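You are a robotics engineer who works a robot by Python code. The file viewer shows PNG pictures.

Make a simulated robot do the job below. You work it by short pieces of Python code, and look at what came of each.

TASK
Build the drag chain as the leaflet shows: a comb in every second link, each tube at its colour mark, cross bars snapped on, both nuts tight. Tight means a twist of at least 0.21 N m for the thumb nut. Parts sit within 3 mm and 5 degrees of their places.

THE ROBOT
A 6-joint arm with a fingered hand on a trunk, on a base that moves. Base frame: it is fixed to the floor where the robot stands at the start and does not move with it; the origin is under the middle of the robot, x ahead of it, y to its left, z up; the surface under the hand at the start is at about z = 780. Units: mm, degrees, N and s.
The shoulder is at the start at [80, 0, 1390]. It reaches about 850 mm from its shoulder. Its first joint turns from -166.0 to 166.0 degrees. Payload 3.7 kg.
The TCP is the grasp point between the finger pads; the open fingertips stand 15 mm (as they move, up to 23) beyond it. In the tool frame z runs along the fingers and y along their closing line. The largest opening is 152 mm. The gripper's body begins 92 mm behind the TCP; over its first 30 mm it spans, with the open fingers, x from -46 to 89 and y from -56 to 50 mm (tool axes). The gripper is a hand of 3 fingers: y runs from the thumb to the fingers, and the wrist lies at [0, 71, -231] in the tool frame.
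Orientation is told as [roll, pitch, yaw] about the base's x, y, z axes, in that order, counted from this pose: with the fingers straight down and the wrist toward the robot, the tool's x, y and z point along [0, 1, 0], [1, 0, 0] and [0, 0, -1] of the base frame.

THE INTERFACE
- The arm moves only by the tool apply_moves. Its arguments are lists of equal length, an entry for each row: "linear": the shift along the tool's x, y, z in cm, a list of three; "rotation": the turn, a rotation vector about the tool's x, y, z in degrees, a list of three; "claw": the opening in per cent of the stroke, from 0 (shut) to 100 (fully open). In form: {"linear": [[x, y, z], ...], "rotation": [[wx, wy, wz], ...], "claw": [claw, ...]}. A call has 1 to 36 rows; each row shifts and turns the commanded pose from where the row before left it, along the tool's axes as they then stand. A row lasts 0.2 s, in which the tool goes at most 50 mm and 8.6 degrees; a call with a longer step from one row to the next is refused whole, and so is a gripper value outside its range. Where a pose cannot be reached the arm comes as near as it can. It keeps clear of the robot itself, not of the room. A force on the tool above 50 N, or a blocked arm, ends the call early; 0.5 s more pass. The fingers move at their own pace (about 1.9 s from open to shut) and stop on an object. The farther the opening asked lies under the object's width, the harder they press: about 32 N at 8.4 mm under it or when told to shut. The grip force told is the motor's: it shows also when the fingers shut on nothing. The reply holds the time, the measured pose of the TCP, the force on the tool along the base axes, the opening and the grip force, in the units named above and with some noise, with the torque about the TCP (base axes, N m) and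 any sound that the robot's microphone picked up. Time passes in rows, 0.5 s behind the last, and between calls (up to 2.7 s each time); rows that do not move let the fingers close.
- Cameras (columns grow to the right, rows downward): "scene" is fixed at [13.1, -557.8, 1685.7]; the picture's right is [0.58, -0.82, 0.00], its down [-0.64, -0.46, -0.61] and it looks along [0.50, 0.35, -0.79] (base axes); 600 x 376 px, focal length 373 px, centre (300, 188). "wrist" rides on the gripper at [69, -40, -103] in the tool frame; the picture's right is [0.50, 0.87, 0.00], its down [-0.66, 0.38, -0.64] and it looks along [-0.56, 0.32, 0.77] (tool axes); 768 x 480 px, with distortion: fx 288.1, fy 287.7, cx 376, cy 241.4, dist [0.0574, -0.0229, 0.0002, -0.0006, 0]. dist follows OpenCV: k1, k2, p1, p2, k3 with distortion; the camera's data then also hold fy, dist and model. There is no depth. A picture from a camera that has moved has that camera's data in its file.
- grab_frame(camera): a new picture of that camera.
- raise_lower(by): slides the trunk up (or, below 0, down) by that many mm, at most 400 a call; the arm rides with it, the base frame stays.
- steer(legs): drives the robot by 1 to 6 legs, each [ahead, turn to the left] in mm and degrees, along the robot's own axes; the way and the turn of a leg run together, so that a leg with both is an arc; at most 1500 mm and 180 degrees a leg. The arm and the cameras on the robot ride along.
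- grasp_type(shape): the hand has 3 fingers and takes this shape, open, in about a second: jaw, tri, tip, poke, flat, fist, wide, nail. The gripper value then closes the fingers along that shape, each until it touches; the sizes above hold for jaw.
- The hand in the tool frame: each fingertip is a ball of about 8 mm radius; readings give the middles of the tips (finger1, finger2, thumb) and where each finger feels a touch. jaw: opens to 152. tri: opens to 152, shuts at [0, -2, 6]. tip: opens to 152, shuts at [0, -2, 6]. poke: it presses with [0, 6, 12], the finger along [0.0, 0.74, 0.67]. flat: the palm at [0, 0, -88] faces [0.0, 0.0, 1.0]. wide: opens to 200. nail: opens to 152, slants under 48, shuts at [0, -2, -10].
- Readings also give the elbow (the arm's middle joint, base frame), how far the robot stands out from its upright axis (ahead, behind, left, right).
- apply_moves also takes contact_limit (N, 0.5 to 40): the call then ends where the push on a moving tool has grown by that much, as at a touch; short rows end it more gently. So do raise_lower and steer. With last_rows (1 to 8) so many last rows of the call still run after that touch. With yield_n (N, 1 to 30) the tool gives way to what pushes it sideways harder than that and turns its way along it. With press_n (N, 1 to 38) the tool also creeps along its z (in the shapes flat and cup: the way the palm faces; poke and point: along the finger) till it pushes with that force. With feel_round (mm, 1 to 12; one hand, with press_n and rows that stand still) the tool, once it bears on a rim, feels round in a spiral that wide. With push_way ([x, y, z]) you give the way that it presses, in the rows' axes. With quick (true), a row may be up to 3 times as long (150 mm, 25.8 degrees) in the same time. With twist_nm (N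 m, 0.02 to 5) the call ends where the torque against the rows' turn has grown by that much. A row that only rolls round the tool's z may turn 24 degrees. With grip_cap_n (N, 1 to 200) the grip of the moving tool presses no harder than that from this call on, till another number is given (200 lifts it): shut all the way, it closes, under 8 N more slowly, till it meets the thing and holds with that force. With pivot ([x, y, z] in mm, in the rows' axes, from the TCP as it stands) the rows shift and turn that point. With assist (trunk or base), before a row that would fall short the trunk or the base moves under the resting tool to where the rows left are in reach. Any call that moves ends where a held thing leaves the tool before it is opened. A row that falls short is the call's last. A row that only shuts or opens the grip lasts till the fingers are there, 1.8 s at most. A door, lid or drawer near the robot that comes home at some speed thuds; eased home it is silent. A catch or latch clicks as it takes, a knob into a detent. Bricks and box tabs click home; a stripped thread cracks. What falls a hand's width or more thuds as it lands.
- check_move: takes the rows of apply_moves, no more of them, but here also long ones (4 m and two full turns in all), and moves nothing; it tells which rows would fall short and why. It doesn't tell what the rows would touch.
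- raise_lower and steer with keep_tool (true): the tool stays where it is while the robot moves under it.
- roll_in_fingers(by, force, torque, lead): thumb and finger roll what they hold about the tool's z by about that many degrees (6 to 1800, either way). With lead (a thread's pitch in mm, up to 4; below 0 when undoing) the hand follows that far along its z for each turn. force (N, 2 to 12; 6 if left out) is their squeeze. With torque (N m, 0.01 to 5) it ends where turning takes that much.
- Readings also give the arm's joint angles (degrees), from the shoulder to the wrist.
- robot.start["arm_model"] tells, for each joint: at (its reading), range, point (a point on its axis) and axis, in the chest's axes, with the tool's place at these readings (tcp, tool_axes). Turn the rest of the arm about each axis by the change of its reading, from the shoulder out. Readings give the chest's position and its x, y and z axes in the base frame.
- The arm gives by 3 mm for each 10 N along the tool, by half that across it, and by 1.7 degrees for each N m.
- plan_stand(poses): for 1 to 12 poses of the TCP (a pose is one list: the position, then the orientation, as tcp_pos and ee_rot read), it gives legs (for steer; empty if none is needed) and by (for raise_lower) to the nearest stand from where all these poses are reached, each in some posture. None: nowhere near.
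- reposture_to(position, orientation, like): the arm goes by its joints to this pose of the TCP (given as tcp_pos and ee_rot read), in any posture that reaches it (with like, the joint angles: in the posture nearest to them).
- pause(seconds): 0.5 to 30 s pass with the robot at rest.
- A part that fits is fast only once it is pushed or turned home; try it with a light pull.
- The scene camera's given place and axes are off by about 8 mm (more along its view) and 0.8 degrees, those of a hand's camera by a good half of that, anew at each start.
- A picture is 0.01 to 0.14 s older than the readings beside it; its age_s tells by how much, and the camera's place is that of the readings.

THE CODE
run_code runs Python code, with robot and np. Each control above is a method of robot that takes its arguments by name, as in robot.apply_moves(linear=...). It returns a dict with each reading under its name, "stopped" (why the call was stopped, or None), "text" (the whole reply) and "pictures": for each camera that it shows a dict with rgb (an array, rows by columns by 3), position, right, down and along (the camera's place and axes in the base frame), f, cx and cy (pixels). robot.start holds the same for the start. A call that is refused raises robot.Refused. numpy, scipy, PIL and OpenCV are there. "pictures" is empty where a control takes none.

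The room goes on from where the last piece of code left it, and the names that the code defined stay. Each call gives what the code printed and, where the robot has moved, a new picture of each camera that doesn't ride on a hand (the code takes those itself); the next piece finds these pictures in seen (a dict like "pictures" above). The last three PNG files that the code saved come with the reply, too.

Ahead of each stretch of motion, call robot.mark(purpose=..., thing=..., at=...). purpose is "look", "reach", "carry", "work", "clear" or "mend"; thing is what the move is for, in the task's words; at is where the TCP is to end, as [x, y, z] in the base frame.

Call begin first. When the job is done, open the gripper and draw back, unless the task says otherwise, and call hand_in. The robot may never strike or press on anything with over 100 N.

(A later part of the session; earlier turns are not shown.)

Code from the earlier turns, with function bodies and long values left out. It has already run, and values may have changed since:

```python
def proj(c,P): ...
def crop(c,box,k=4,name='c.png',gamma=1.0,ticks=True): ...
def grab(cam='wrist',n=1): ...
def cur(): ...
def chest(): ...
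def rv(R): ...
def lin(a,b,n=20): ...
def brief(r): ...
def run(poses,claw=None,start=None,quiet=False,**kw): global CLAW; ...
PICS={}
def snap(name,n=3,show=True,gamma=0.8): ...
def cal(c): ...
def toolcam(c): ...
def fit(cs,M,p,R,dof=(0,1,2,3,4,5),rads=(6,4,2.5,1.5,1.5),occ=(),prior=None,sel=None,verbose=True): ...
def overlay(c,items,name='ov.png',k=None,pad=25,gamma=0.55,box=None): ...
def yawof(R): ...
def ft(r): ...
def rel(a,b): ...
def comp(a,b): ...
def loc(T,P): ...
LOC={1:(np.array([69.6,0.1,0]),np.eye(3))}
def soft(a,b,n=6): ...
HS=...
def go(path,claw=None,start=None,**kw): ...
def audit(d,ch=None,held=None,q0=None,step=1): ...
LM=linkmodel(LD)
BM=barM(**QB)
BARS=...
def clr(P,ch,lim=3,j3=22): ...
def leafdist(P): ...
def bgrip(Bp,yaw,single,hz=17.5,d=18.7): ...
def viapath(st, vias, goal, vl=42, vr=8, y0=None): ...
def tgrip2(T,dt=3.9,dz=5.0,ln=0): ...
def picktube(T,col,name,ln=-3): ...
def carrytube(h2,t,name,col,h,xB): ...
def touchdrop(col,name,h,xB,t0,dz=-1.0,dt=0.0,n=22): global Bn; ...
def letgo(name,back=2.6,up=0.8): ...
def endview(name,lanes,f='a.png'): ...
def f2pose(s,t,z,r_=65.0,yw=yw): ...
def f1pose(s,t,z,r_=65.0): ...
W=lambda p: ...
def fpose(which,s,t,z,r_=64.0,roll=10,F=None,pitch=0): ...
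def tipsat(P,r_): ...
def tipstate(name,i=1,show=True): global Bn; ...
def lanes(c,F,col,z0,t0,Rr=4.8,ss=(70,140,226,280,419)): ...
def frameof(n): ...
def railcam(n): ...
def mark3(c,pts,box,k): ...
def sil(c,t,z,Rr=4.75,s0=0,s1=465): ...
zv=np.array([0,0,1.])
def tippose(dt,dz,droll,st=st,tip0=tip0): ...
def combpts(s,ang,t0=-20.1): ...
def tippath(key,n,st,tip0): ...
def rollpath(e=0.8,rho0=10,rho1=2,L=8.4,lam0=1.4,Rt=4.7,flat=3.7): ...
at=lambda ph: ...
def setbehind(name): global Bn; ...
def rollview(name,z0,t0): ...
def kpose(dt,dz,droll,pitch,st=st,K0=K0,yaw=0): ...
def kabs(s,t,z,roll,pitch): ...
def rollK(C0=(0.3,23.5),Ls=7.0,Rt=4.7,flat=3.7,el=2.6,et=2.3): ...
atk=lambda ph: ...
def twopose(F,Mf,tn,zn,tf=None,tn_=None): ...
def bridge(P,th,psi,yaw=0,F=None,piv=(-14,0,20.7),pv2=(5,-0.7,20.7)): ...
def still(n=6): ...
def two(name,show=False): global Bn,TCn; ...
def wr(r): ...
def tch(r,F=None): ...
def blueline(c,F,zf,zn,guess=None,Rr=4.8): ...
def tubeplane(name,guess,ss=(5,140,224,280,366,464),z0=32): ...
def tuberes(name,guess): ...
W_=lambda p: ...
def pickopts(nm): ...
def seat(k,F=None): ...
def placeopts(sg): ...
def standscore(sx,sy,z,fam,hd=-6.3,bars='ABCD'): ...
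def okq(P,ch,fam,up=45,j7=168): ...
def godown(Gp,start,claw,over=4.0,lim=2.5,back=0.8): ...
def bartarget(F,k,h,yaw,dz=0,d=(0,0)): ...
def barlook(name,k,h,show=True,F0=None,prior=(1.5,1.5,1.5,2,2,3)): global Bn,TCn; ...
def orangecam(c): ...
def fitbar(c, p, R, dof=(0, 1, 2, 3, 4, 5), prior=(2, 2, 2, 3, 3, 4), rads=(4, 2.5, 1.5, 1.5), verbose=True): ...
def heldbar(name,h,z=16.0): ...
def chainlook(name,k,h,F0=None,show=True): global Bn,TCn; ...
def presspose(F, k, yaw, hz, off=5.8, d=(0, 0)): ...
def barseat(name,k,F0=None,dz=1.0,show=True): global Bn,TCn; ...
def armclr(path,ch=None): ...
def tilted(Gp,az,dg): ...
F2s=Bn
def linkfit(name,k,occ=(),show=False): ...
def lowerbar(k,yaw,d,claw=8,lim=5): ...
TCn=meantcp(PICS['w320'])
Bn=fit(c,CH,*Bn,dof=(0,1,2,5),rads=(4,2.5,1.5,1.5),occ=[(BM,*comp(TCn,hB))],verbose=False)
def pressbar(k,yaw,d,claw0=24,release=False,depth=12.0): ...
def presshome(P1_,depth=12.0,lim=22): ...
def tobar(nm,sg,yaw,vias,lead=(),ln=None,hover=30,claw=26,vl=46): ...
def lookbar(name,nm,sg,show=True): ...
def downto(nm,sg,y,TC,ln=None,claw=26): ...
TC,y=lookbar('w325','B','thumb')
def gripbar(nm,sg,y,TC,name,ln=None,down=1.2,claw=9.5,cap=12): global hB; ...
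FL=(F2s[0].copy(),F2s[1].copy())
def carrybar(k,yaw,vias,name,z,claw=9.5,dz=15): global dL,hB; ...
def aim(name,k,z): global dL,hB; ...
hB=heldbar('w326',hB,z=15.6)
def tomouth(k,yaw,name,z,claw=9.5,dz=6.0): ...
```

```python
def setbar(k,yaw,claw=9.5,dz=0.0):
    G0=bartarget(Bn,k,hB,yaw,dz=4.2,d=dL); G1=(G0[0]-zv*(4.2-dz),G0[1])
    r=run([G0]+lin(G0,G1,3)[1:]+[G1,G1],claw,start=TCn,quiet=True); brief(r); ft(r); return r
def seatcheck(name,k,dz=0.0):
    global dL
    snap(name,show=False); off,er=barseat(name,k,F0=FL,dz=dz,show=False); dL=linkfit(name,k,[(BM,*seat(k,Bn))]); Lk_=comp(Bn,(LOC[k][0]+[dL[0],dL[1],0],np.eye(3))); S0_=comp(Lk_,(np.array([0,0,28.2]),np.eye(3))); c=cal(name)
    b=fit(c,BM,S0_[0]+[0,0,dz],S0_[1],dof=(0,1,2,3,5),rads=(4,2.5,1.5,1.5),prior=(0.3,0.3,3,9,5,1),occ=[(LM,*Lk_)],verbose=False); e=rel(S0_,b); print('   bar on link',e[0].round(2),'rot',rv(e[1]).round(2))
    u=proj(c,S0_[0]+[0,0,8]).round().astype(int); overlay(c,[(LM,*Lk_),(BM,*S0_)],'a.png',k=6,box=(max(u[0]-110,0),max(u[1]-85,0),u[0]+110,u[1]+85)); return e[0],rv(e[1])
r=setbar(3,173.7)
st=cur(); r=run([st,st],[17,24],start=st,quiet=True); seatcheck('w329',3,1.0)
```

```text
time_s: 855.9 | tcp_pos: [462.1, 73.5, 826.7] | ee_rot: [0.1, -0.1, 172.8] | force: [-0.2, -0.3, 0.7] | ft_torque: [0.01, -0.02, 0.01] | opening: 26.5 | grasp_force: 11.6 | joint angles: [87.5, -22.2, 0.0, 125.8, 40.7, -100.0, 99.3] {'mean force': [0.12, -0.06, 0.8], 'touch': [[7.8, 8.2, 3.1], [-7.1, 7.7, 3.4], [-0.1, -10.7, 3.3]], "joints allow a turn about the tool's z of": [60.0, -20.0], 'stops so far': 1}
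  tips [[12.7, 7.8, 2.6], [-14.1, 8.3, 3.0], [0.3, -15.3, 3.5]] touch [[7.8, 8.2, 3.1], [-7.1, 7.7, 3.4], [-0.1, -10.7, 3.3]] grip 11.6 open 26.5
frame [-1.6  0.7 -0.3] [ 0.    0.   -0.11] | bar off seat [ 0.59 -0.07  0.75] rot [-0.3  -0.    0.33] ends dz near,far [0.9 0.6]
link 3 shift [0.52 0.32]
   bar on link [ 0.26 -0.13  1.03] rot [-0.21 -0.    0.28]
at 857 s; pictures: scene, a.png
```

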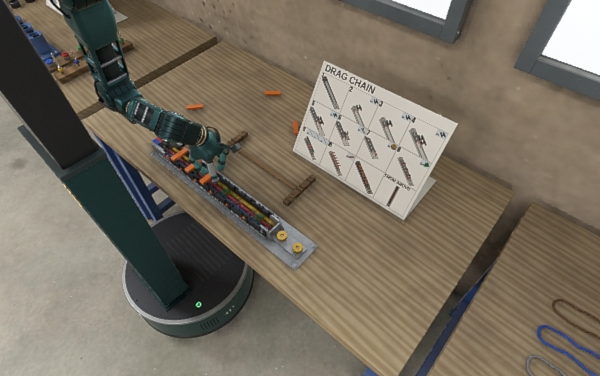

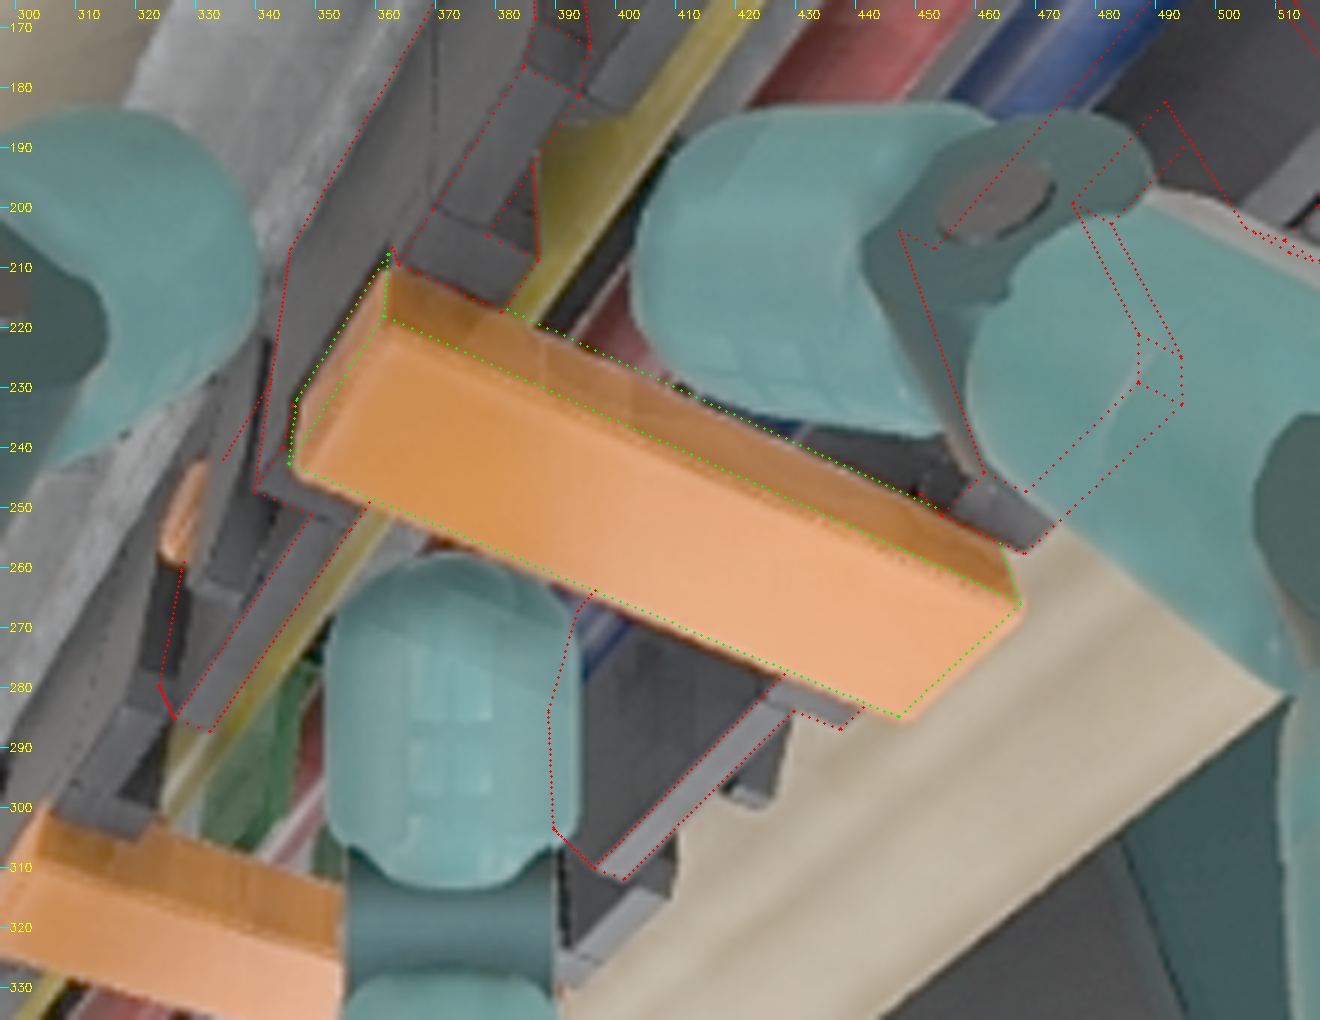

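```python
def snapbar(k,yaw,name):
    P1_=pressbar(k,yaw,dL); e=loc(Bn,cur()[0])[0]-loc(Bn,P1_[0])[0]
    P2_=(P1_[0]-zv*11.5,P1_[1]); r=run([P1_]+lin(P1_,P2_,8)[1:]+[P2_]*2,0,start=cur() if np.abs(e).max()>1.5 else P1_,contact_limit=28,quiet=True); brief(r); print('HEARD',r.get('heard'))
    if not r.get('heard'): return False
    robot.mark(purpose='clear',thing='cross bar',at=(cur()[0]+[0,0,20]).round().tolist())
    st=cur(); G_=(st[0]+[0,0,16 if r['stopped'] else 24],st[1]); r=run(soft(st,G_,3)+[G_],[0,4,16,26],start=st,quiet=True); seatcheck(name,k,0.0); return True
snapbar(3,yawof(Bn[1])-120,'w330')
```

```text
time_s: 859.7 | tcp_pos: [443.8, 83.7, 841.9] | ee_rot: [-0.3, 0.2, 144.0] | force: [-0.8, 0.1, -0.7] | ft_torque: [0.0, 0.0, -0.03] | opening: 0.0 | grasp_force: 31.7 | joint angles: [92.4, -29.3, 0.0, 132.9, 36.2, -85.6, 117.6] {"joints allow a turn about the tool's z of": [30.0, -40.0], 'stops so far': 1}
   err [-0.5  1.   1. ] [ 0.12 -0.34  0.26]
time_s: 862.0 | tcp_pos: [443.5, 83.4, 838.2] | ee_rot: [0.1, 0.6, 144.2] | force: [0.1, 4.5, 23.2] | ft_torque: [-0.02, 0.04, 0.02] | opening: 0.0 | grasp_force: 32.1 | joint angles: [92.6, -29.4, 0.0, 132.1, 36.6, -84.7, 116.6] {'mean force': [-0.11, 3.02, 24.74], "joints allow a turn about the tool's z of": [30.0, -40.0], 'heard': 'snap', 'stops so far': 1}
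HEARD snap
frame [-1.2  0.2  0.5] [ 0.    0.   -0.04] | bar off seat [ 0.05  0.09 -0.76] rot [-1.01 -0.    0.02] ends dz near,far [-0.3 -1.2]
link 3 shift [0.04 0.12]
   bar on link [ 0.01  0.01 -0.76] rot [-1.   -0.    0.01]
at 864 s; pictures: scene, a.png
```

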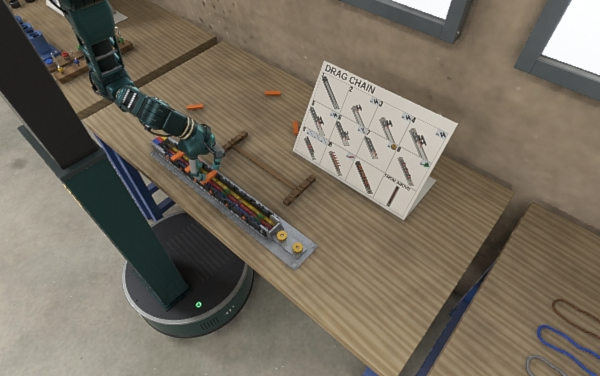

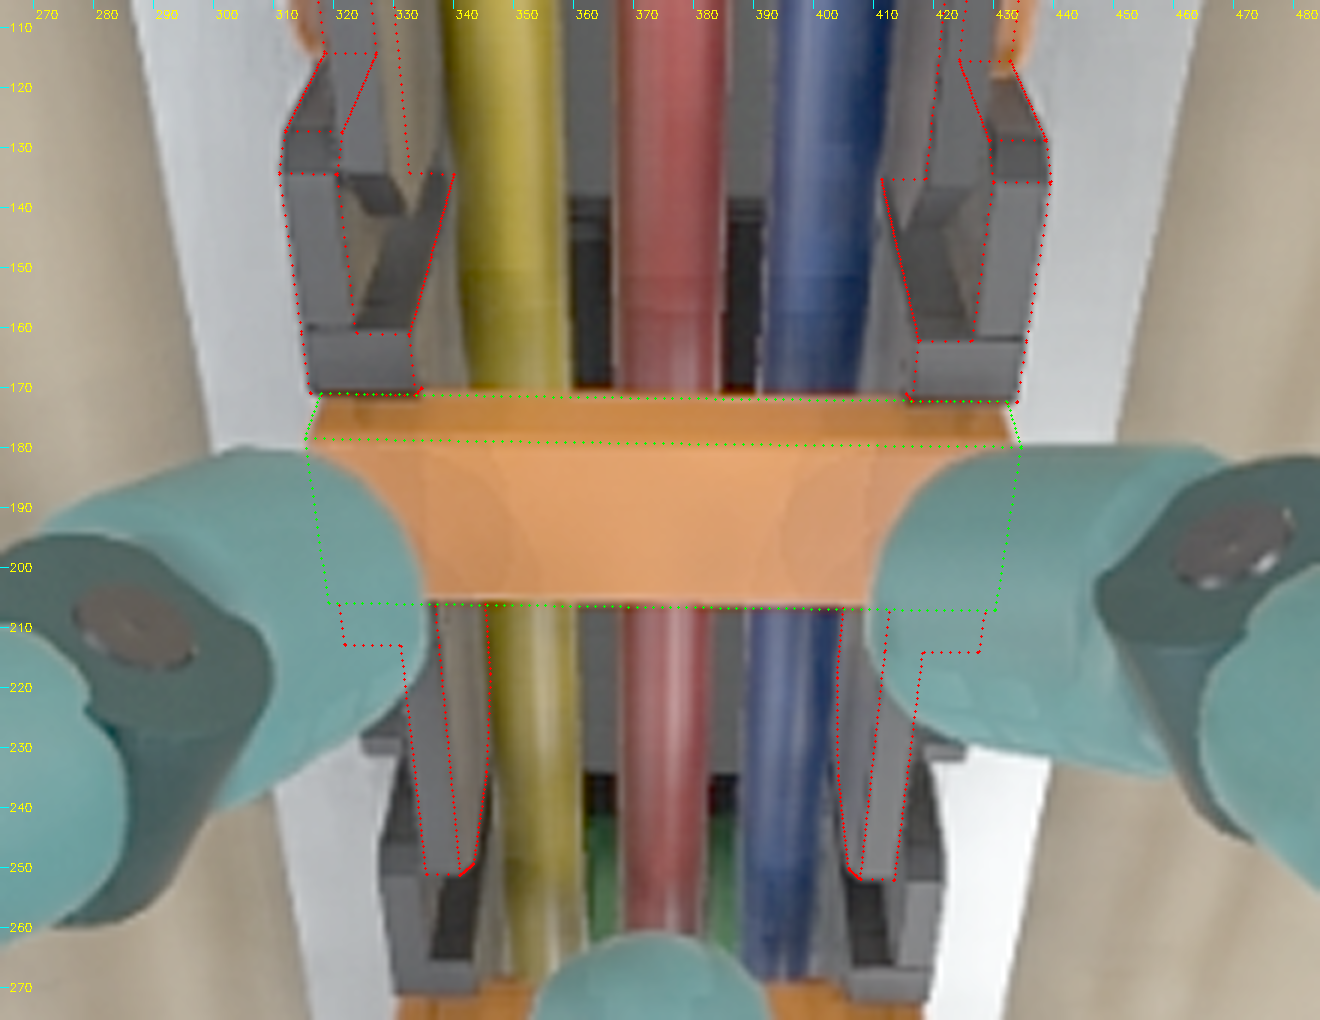

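```python
for ln in ((100,0.01),(100,3),(110,4),(90,4)): print(ln,clr(tilted(bgrip(BARS['D'],-141.5,'thumb',hz=16.5,d=20),*ln),chest()))
Gp,path=tobar('D','thumb',-141.5,[(590,110,878,-135),(745,90,862,-125,100,5)],ln=(100,5),hover=26)
P_=np.array([p_[0]+HS[:,:3]@p_[1].T for p_ in path]); print((leafdist(P_)-HS[:,3]).min(1).round(),(leafdist(P_)-HS[:,3])[-1].round())
```

```text
(100, 0.01) (32, 5, 147, 'R', 98)
(100, 3) (40, 14, 148, 'R', 99)
(110, 4) (44, 17, 150, 'R', 98)
(90, 4) (41, 17, 148, 'R', 99)
q min [ 24. -29.  76.  31. -94. 103.] max [ 89.  22. 137.  36. -84. 130.] jump 13.4 leaf 27.0 wall 150.0 low [839, 844, 848, 853, 856, 859, 860, 859, 853, 843, 828, 811, 805, 803]
14 arm 58
[236. 224. 215. 205. 180. 155. 131. 113.  99.  82.  50.  33.  32.  27.] [ 73.  81. 118.  37.  79. 127.  66.  30.  27.  53.]
at 864 s; pictures: none, as the robot has not moved
```

```python
robot.mark(purpose='reach',thing='cross bar',at=Gp[0].round().tolist())
r=go(path+[path[-1]],26); TC,y=lookbar('w331','D','thumb')
sc=grab('scene',6); crop(sc,(230,30,370,160),7,'sc.png',0.8);
```

```text
time_s: 866.6 | tcp_pos: [802.5, 12.3, 820.0] | ee_rot: [4.4, -2.5, -142.2] | force: [-0.3, -0.5, -0.4] | ft_torque: [-0.02, -0.02, -0.02] | opening: 38.7 | grasp_force: 0.1 | joint angles: [28.9, 21.5, 0.0, 75.7, 35.4, -84.0, 102.9] {"joints allow a turn about the tool's z of": [60.0, -280.0], 'stops so far': 1}
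   err [-1.3 -1.5 -2.1] [-0.07  0.09 -0.61]
fit n [114] of [114] rms 0.29 p [789.76   0.82 779.1 ] rpy [  0.     0.   -51.72] sd [0.1  0.17 0.35]
moved [ 0.8 -0.1  0. ] [ 0.   0.  -0.2]
tcp in bar [-0.9 17.5 39.9] yaw err -0.48
at 867 s; pictures: scene, a.png, sc.png
```

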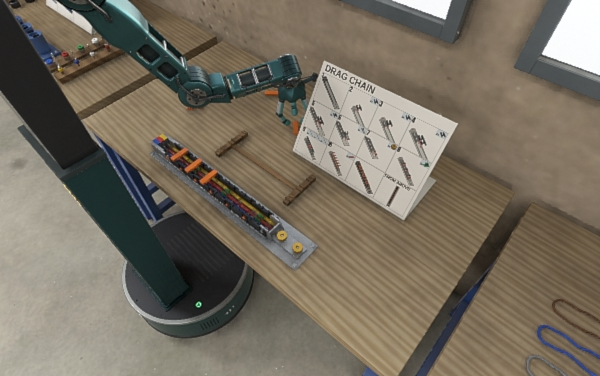

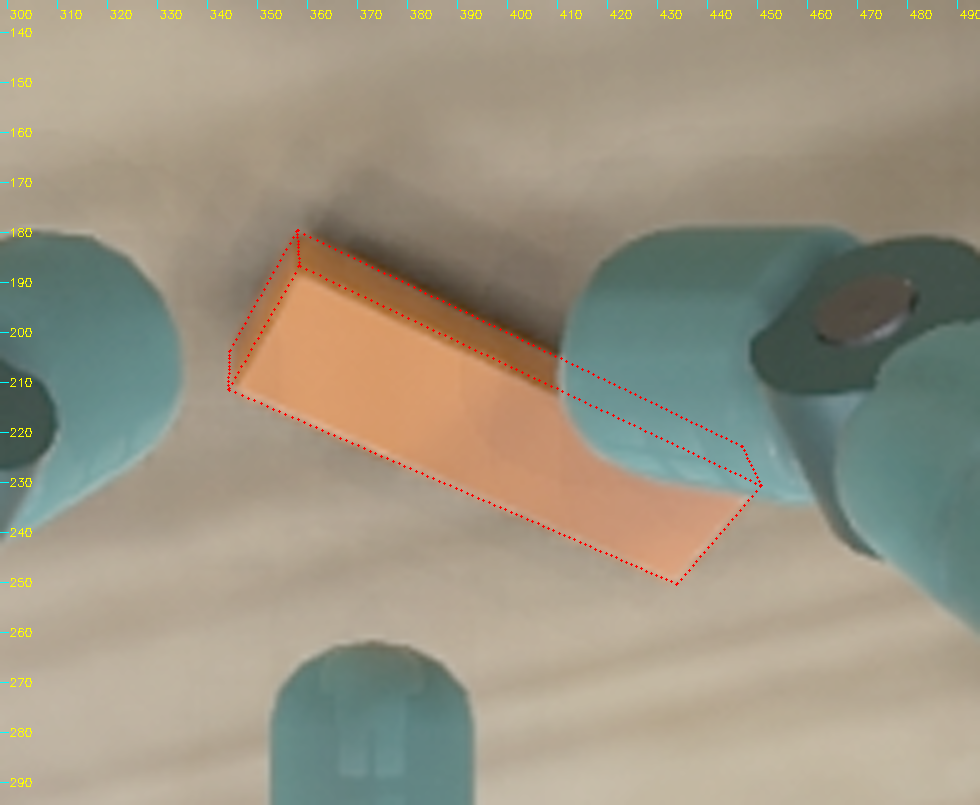

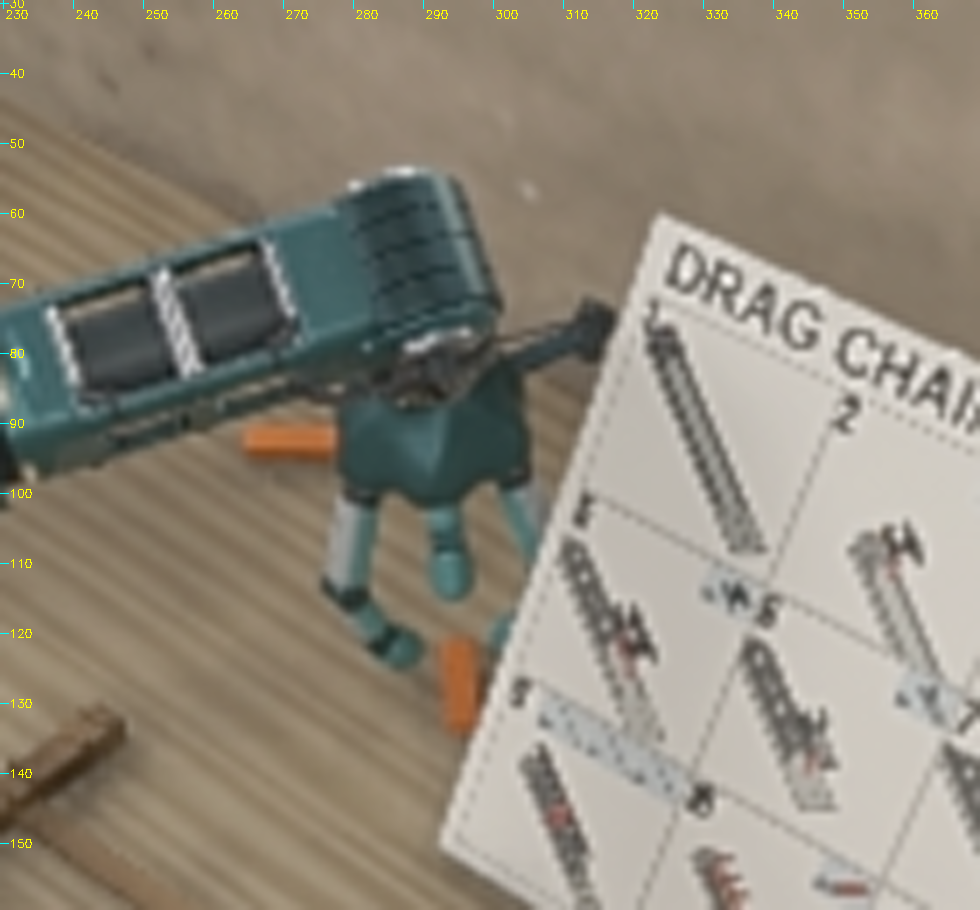

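```python
def downto(nm,sg,y,TC,ln=None,claw=26,z=797.2):
    Gp=bgrip(BARS[nm],y,sg,hz=z-BARS[nm][0][2],d=20.0)
    if ln: Gp=tilted(Gp,*ln)
    a=(Gp[0]+[0,0,10],Gp[1])
    r=run(soft(TC,a,3)[:-1]+[a]+[(Gp[0]+[0,0,z_],Gp[1]) for z_ in (5,2,0.5,0,0,0)],claw,start=TC,quiet=True); brief(r); ft(r); return Gp
Gp=downto('D','thumb',y,TC,ln=(100,2),z=797.6); TC,y=lookbar('w332','D','thumb'); print(TC[0])
```

```text
time_s: 868.5 | tcp_pos: [806.3, 13.3, 797.4] | ee_rot: [1.9, -1.0, -141.5] | force: [-1.3, -0.8, -0.1] | ft_torque: [0.01, 0.0, 0.0] | opening: 38.7 | grasp_force: 0.1 | joint angles: [29.7, 24.3, 0.0, 66.4, 37.9, -81.2, 99.3] {'mean force': [-0.03, -0.49, 0.06], "joints allow a turn about the tool's z of": [60.0, -70.0], 'stops so far': 1}
  tips [[24.7, 14.0, 5.9], [-23.9, 13.6, 6.3], [-0.1, -27.5, 6.3]] touch None grip 0.1 open 38.7
fit n [156] of [156] rms 0.29 p [789.97   2.24 779.1 ] rpy [  0.     0.   -52.12] sd [0.07 0.16 0.26]
moved [-1.  1.  0.] [ 0.   0.  -0.4]
tcp in bar [ 2.5 19.6 18.1] yaw err 0.56
[806.9905421   12.34500944 797.22662138]
at 869 s; pictures: scene, a.png
```

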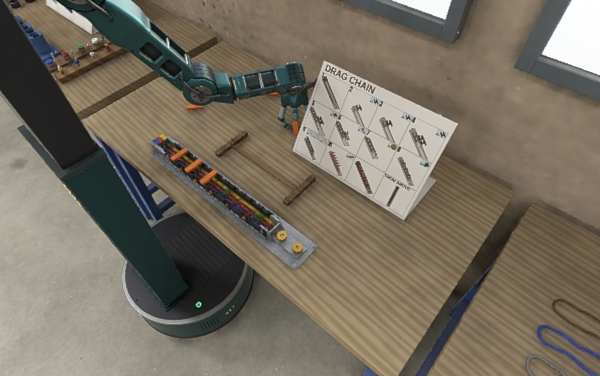

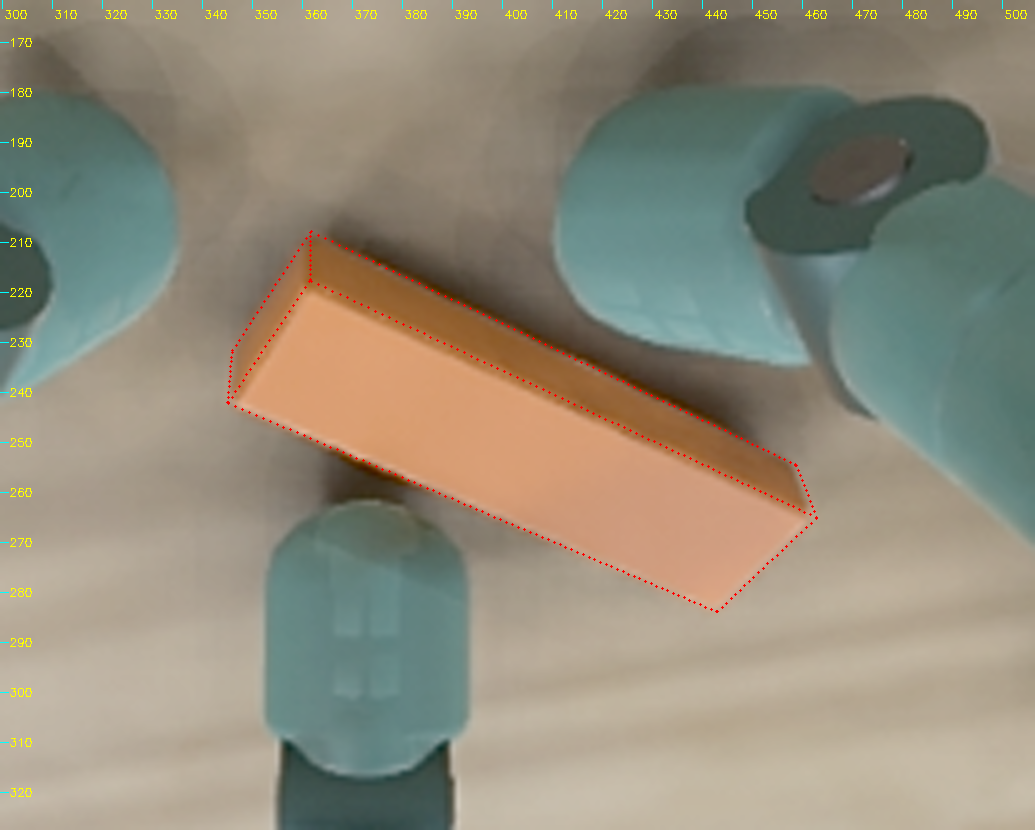

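```python
gripbar('D','thumb',y,TC,'w333',ln=(100,1.5),down=2.2)
```

```text
time_s: 870.8 | tcp_pos: [805.1, 15.1, 797.2] | ee_rot: [1.4, -0.6, -141.9] | force: [-1.2, 0.7, 4.0] | ft_torque: [0.0, 0.04, -0.02] | opening: 24.5 | grasp_force: 12.7 | joint angles: [29.8, 23.8, 0.0, 66.7, 38.4, -81.1, 99.7] {'mean force': [-0.05, 0.59, 3.24], 'touch': [[8.0, 8.1, 5.1], [-7.9, 7.9, 6.0], [0.2, -9.5, 5.1]], "joints allow a turn about the tool's z of": [60.0, -70.0], 'stops so far': 1}
  tips [[13.5, 7.5, 3.6], [-13.5, 8.8, 4.7], [0.6, -15.2, 3.5]] touch [[8.0, 8.1, 5.1], [-7.9, 7.9, 6.0], [0.2, -9.5, 5.1]] grip 12.7 open 24.5
  tips [[12.0, 6.7, 3.6], [-11.6, 7.3, 3.8], [0.6, -7.7, -0.2]] touch [[8.6, 10.2, 13.1], [-7.2, 10.0, 11.9], None] grip 11.8 open 21.3
fit n [39] of [40] rms 0.31 p [ 0.47 18.98 20.01] rpy [-178.62   -1.04   -0.19] sd [0.9  0.79 1.3  1.47 2.77 0.7 ]
h0 [ 0.3 19.7 18.3] -> [ 0.2  0.6 -1.7] [ 0.8 -0.4  0.4]
held [ 2.12 17.79 17.32] -1.04 | [ 2.   17.27 17.32] -0.49
at 872 s; pictures: scene, a.png
```

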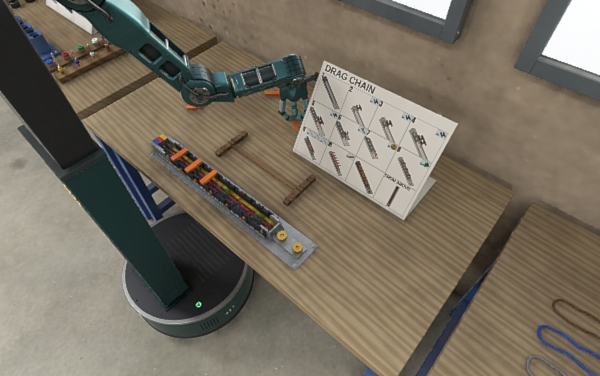

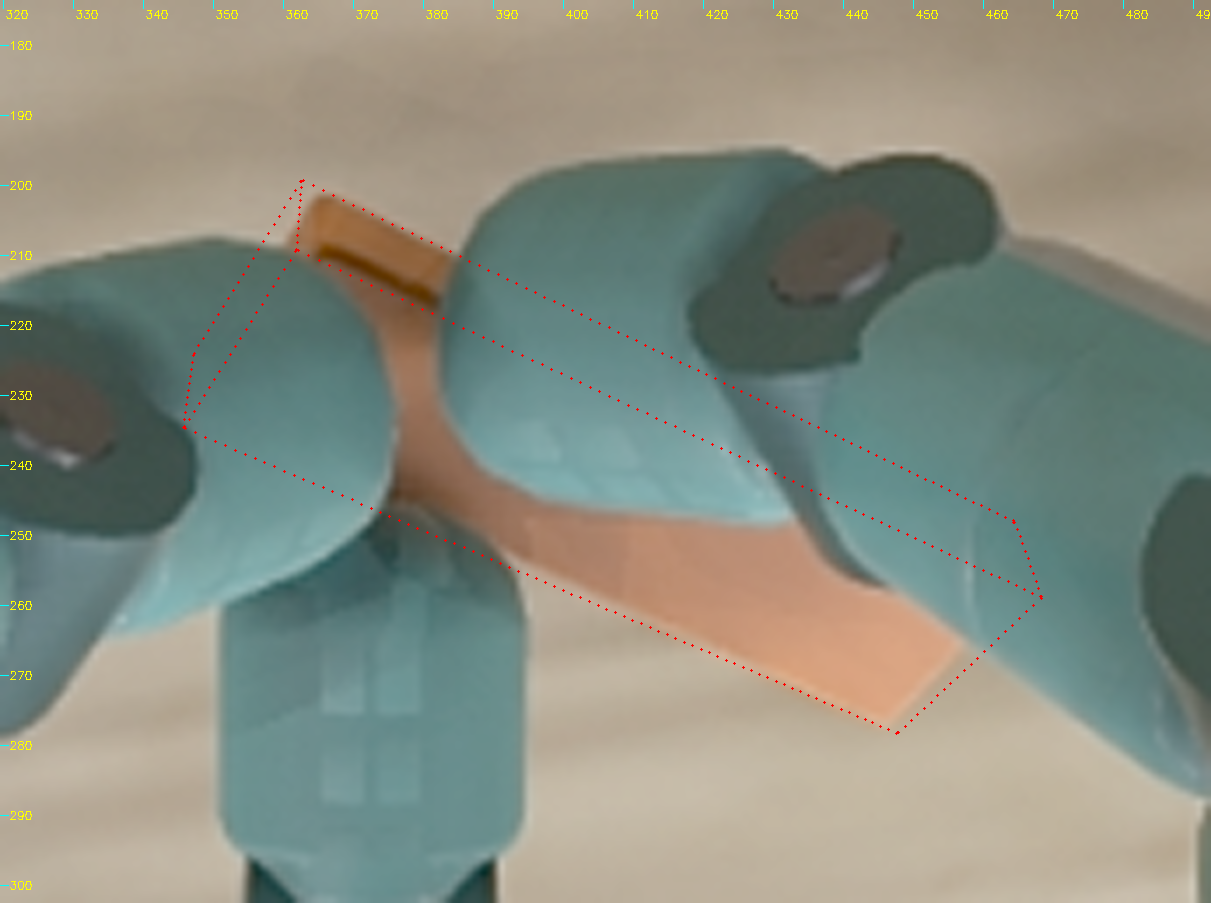

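```python
robot.mark(purpose='mend',thing='cross bar',at=(cur()[0]-[0,0,28]).round().tolist())
st=cur(); print(st[0]); e=(np.r_[st[0][:2],803.5],st[1])
r=run(soft(st,e,4)+[e],9.5,start=st,quiet=True); brief(r); ft(r)
e2=(e[0]-[0,0,4],e[1]); r=run([e,e,((e[0]+e2[0])/2,e[1]),e2,e2],[16,24,26,26,26],start=e,quiet=True); brief(r); ft(r)
TC,y=lookbar('w334','D','thumb'); print(TC[0])
```

```text
[803.5  15.3 825.9]
time_s: 873.1 | tcp_pos: [804.8, 16.3, 804.2] | ee_rot: [1.2, -0.7, -141.9] | force: [0.4, -0.1, 0.0] | ft_torque: [-0.06, 0.02, 0.01] | opening: 21.3 | grasp_force: 12.1 | joint angles: [29.8, 23.6, 0.0, 68.5, 38.3, -82.4, 100.8] {'touch': [[7.8, 9.5, 12.8], [-8.3, 8.8, 12.4], None], "joints allow a turn about the tool's z of": [60.0, -80.0], 'stops so far': 1}
  tips [[12.0, 6.7, 3.6], [-11.6, 7.3, 3.8], [0.6, -7.7, -0.2]] touch [[7.8, 9.5, 12.8], [-8.3, 8.8, 12.4], None] grip 12.1 open 21.3
time_s: 874.8 | tcp_pos: [804.9, 15.1, 799.7] | ee_rot: [1.3, -0.6, -142.1] | force: [1.0, -0.7, -0.1] | ft_torque: [0.03, 0.02, 0.0] | opening: 39.2 | grasp_force: 0.0 | joint angles: [29.9, 23.9, 0.0, 67.0, 38.4, -81.5, 100.0] {"joints allow a turn about the tool's z of": [60.0, -70.0], 'stops so far': 1}
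  tips [[23.6, 14.2, 6.1], [-23.9, 13.3, 6.2], [0.1, -27.8, 6.7]] touch None grip 0.0 open 39.2
fit n [156] of [156] rms 0.29 p [788.21   3.9  779.1 ] rpy [  0.     0.   -53.14] sd [0.07 0.15 0.26]
moved [-2.4 -0.4  0. ] [ 0.  0. -1.]
tcp in bar [ 1.1 20.2 19.2] yaw err 1.03
[805.02146808  15.18344032 798.32809688]
at 875 s; pictures: scene, a.png
```

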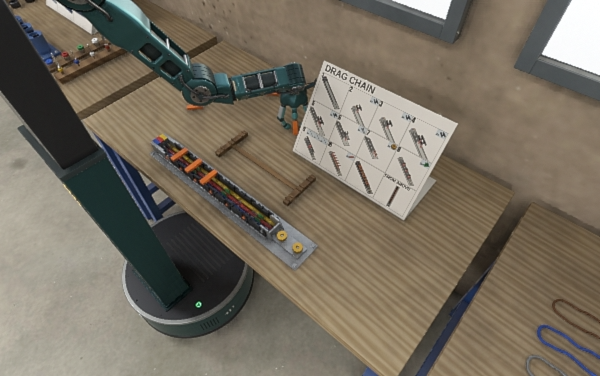

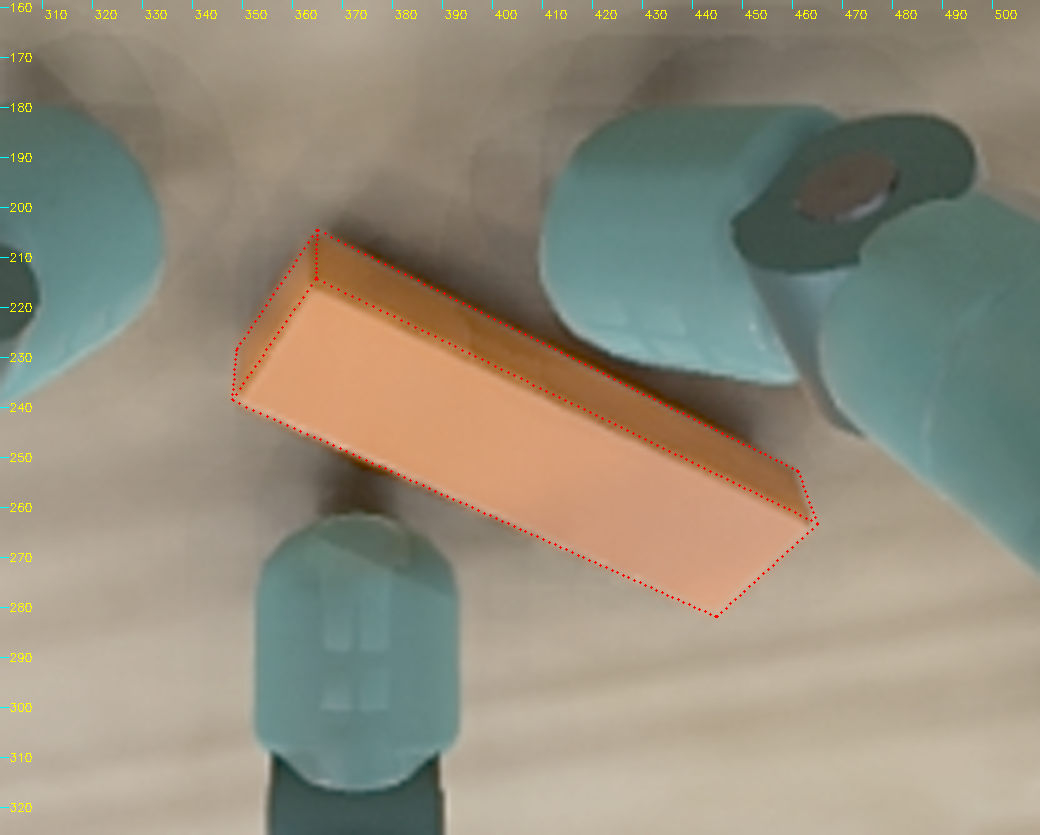

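```python
robot.mark(purpose='reach',thing='cross bar',at=(TC[0]-[0,0,4]).round().tolist())
Gp=tilted(bgrip(BARS['D'],y,'thumb',hz=16.0,d=19.8),100,0.8); print(Gp[0])
r=run(soft(TC,Gp,2)+[Gp]*3,26,start=(np.r_[TC[0][:2],799.0],TC[1]),quiet=True); brief(r); ft(r)
TC,y=lookbar('w335','D','thumb',show=False); print(TC[0])
```

```text
[804.03701709  15.89046297 795.09922019]
time_s: 876.0 | tcp_pos: [803.7, 16.4, 795.6] | ee_rot: [0.5, -0.4, -143.2] | force: [0.3, -0.4, 1.5] | ft_torque: [0.01, -0.05, -0.01] | opening: 39.5 | grasp_force: 0.1 | joint angles: [29.9, 23.8, 0.0, 66.5, 38.6, -80.8, 100.9] {'mean force': [0.21, -0.34, 2.11], 'touch': [None, [-24.3, 9.3, 16.0], [-4.1, -30.4, 15.6]], "joints allow a turn about the tool's z of": [60.0, -70.0], 'stops so far': 1}
  tips [[23.6, 14.2, 6.1], [-23.9, 13.3, 6.2], [0.1, -27.8, 6.7]] touch [None, [-24.3, 9.3, 16.0], [-4.1, -30.4, 15.6]] grip 0.1 open 39.5
fit n [156] of [156] rms 0.32 p [788.13   3.01 779.1 ] rpy [  0.     0.   -52.94] sd [0.08 0.15 0.28]
moved [ 0.7 -0.6  0. ] [0.  0.  0.2]
tcp in bar [-0.8 19.8 16.5] yaw err -0.32
[803.45886343  15.64603446 795.55828016]
at 876 s; pictures: scene
```

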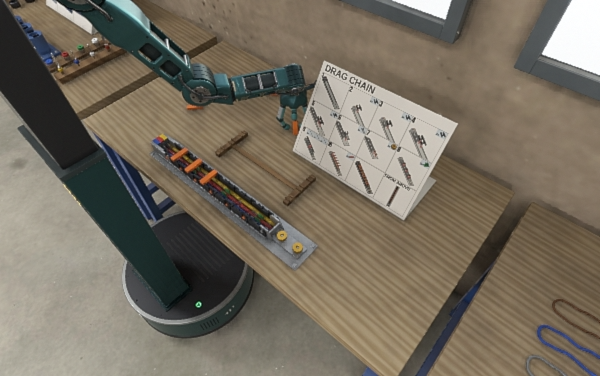

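```python
gripbar('D','thumb',y,TC,'w336',ln=(100,0.8),down=1.2)
```

```text
time_s: 877.7 | tcp_pos: [803.6, 14.4, 794.3] | ee_rot: [1.0, -0.5, -142.7] | force: [-0.7, 1.0, 1.8] | ft_torque: [0.02, 0.04, 0.02] | opening: 28.8 | grasp_force: 12.0 | joint angles: [29.9, 24.0, 0.0, 65.9, 38.6, -80.4, 99.9] {'mean force': [-0.02, 0.34, 1.89], 'touch': [[8.0, 8.2, 3.0], [-8.2, 8.6, 3.7], [-0.3, -9.7, 2.4]], "joints allow a turn about the tool's z of": [60.0, -60.0], 'stops so far': 1}
  tips [[13.3, 7.5, 2.9], [-13.5, 8.2, 3.4], [-0.3, -15.7, 3.4]] touch [[8.0, 8.2, 3.0], [-8.2, 8.6, 3.7], [-0.3, -9.7, 2.4]] grip 12.0 open 28.8
  tips [[13.3, 7.5, 2.9], [-13.5, 8.2, 3.4], [-0.3, -15.7, 3.4]] touch [[8.1, 7.9, 2.5], [-8.3, 8.7, 3.3], [-0.1, -10.8, 4.0]] grip 11.5 open 28.4
fit n [71] of [71] rms 0.26 p [-0.69 18.95 16.03] rpy [-178.49    2.63   -0.75] sd [0.85 0.69 0.99 0.98 1.14 0.68]
h0 [-0.6 19.1 15.4] -> [-0.1  0.1 -0.7] [ 1.  -3.6  1.1]
held [ 0.23 17.03 14.36] -2.52 | [ 0.04 17.62 14.36] -2.05
at 879 s; pictures: scene, a.png
```

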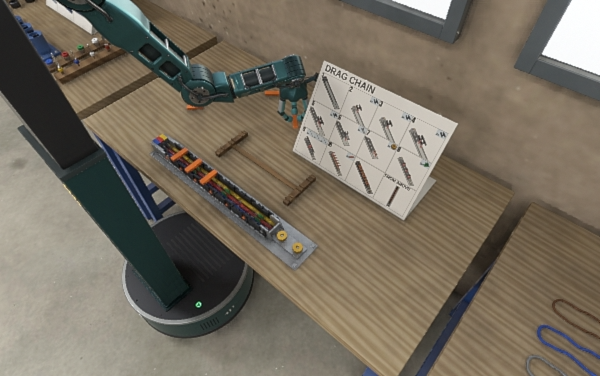

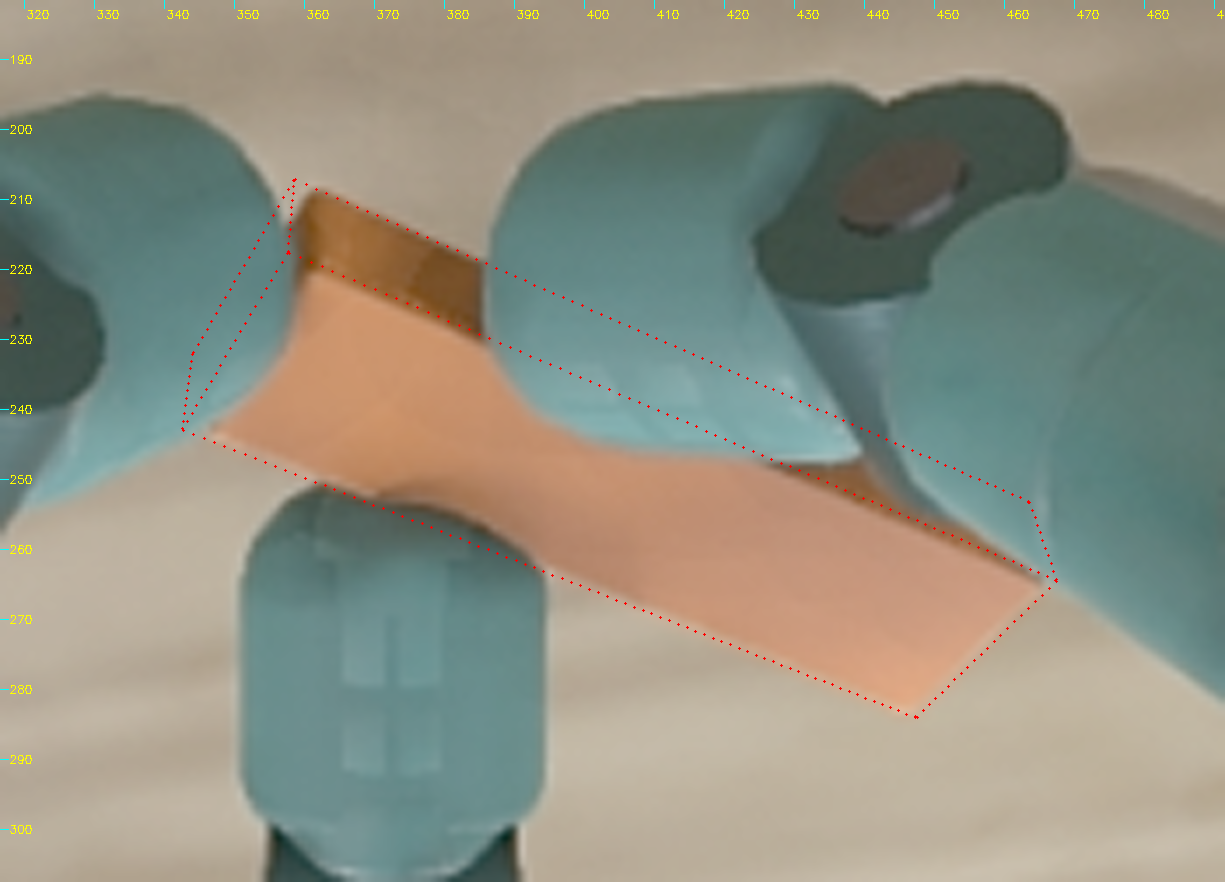

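```python
hB=heldbar('w336',hB,z=15.6)
vias=[(770,55,850,-117,100,3),(610,70,878,-118)]
pth=viapath(cur(),vias,(bartarget(FL,4,hB,173.7)[0]+[0,0,15],bartarget(FL,4,hB,173.7)[1]),vl=44); P_=np.array([p_[0]+HS[:,:3]@p_[1].T for p_ in pth]); dm=(leafdist(P_)-HS[:,3]).min(1); print(dm.round())
if dm.min()>12:
    off,er=carrybar(4,173.7,vias,'w337',15.6)
    if np.abs(off[:2]).max()<5: tomouth(4,173.7,'w338',15.6)
```

```text
held [-0.64 18.13 15.6 ] -2.06 | [-0.8  18.74 15.6 ] -1.8
[ 30.  41.  65.  75.  88. 107. 131. 159. 183. 196. 201. 204.]
q min [  27.  -11.   82.   35. -106.  104.] max [ 88.  20. 127.  42. -88. 120.] jump 13.8 leaf 30.0 wall 162.0 low [816, 832, 845, 854, 859, 860, 857, 851, 841, 830, 825, 824]
12 arm 73
time_s: 882.1 | tcp_pos: [454.0, 6.0, 840.7] | ee_rot: [-0.2, 0.0, 172.0] | force: [0.8, -0.4, 0.2] | ft_torque: [0.01, 0.01, -0.01] | opening: 28.7 | grasp_force: 11.8 | joint angles: [87.6, -9.7, 0.0, 119.2, 41.5, -104.0, 103.9] {'touch': [[8.3, 8.2, 3.1], [-8.1, 8.5, 2.4], [-0.4, -9.8, 3.4]], "joints allow a turn about the tool's z of": [60.0, -10.0], 'stops so far': 1}
   err [ 1.   1.3 -0.8] [ 0.2  -0.03  0.28]
  tips [[13.3, 7.5, 2.9], [-13.5, 8.2, 3.4], [-0.3, -15.7, 3.4]] touch [[8.3, 8.2, 3.1], [-8.1, 8.5, 2.4], [-0.4, -9.8, 3.4]] grip 11.8 open 28.7
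held [-0.41 17.51 15.6 ] -2.68 | [-0.4  18.39 15.6 ] -1.93
frame [-1.8 -0.9 -0.2] [ 0.    0.   -0.02] | bar off seat [-0.05  0.55 13.81] rot [0.04 0.18 0.36]
link 4 shift [1.18 0.06]
   => off link [-1.24  0.5  13.81]
time_s: 883.6 | tcp_pos: [452.8, 4.9, 833.6] | ee_rot: [-0.1, -0.1, 171.4] | force: [0.0, -0.6, 0.5] | ft_torque: [0.04, 0.05, 0.0] | opening: 28.8 | grasp_force: 12.0 | joint angles: [87.7, -9.8, 0.0, 117.9, 41.2, -102.7, 103.2] {'touch': [[8.6, 7.2, 3.8], [-8.3, 7.9, 3.2], [0.1, -10.1, 2.7]], "joints allow a turn about the tool's z of": [60.0, -20.0], 'stops so far': 1}
held [-0.47 17.25 15.6 ] -2.86 | [-0.45 18.49 15.6 ] -2.21
frame [-2.1 -0.5 -0.6] [ 0.    0.   -0.03] | bar off seat [0.85 0.2  7.49] rot [-0.04  0.13  0.11]
link 4 shift [0.79 0.09]
   => off link [0.06 0.11 7.49]
at 884 s; pictures: scene, a.png
```

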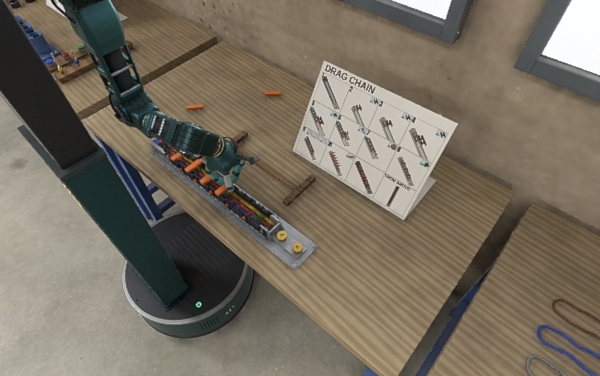

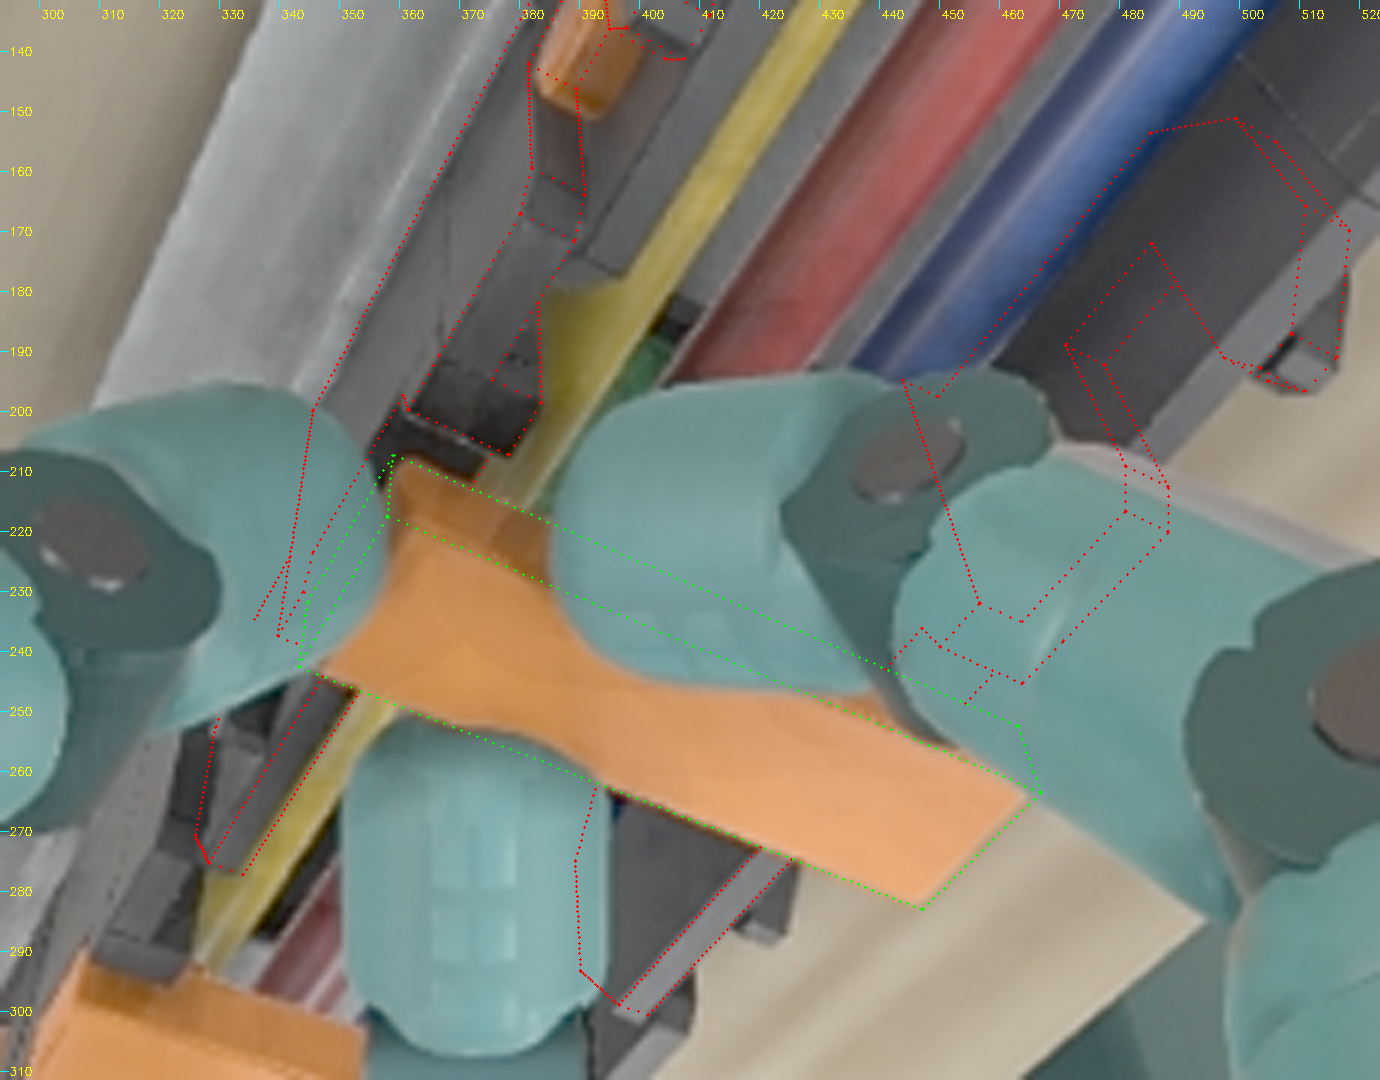

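```python
r=setbar(4,173.7)
st=cur(); r=run([st,st],[17,24],start=st,quiet=True); p_,a_=seatcheck('w339',4,1.0)
```

```text
time_s: 885.3 | tcp_pos: [453.9, 4.4, 826.5] | ee_rot: [-0.1, -0.1, 171.5] | force: [0.9, -0.1, 2.4] | ft_torque: [0.04, 0.0, -0.01] | opening: 28.0 | grasp_force: 11.4 | joint angles: [87.6, -10.0, 0.0, 116.5, 40.9, -101.5, 102.2] {'mean force': [0.84, 0.45, 2.23], 'touch': [[8.3, 7.6, 2.6], [-7.7, 7.9, 3.0], [0.4, -9.9, 2.7]], "joints allow a turn about the tool's z of": [60.0, -20.0], 'stops so far': 1}
  tips [[13.3, 7.5, 2.9], [-13.5, 8.2, 3.4], [-0.5, -17.6, 2.9]] touch [[8.3, 7.6, 2.6], [-7.7, 7.9, 3.0], [0.4, -9.9, 2.7]] grip 11.4 open 28.0
frame [-1.4  0.2 -0.2] [ 0.    0.   -0.06] | bar off seat [ 0.44 -0.56  0.39] rot [-1.69 -0.01 -0.54] ends dz near,far [ 1.1 -0.3]
link 4 shift [0.72 0.21]
   bar on link [ 0.21 -0.33  1.13] rot [-0.87 -0.   -0.95]
at 887 s; pictures: scene, a.png
```

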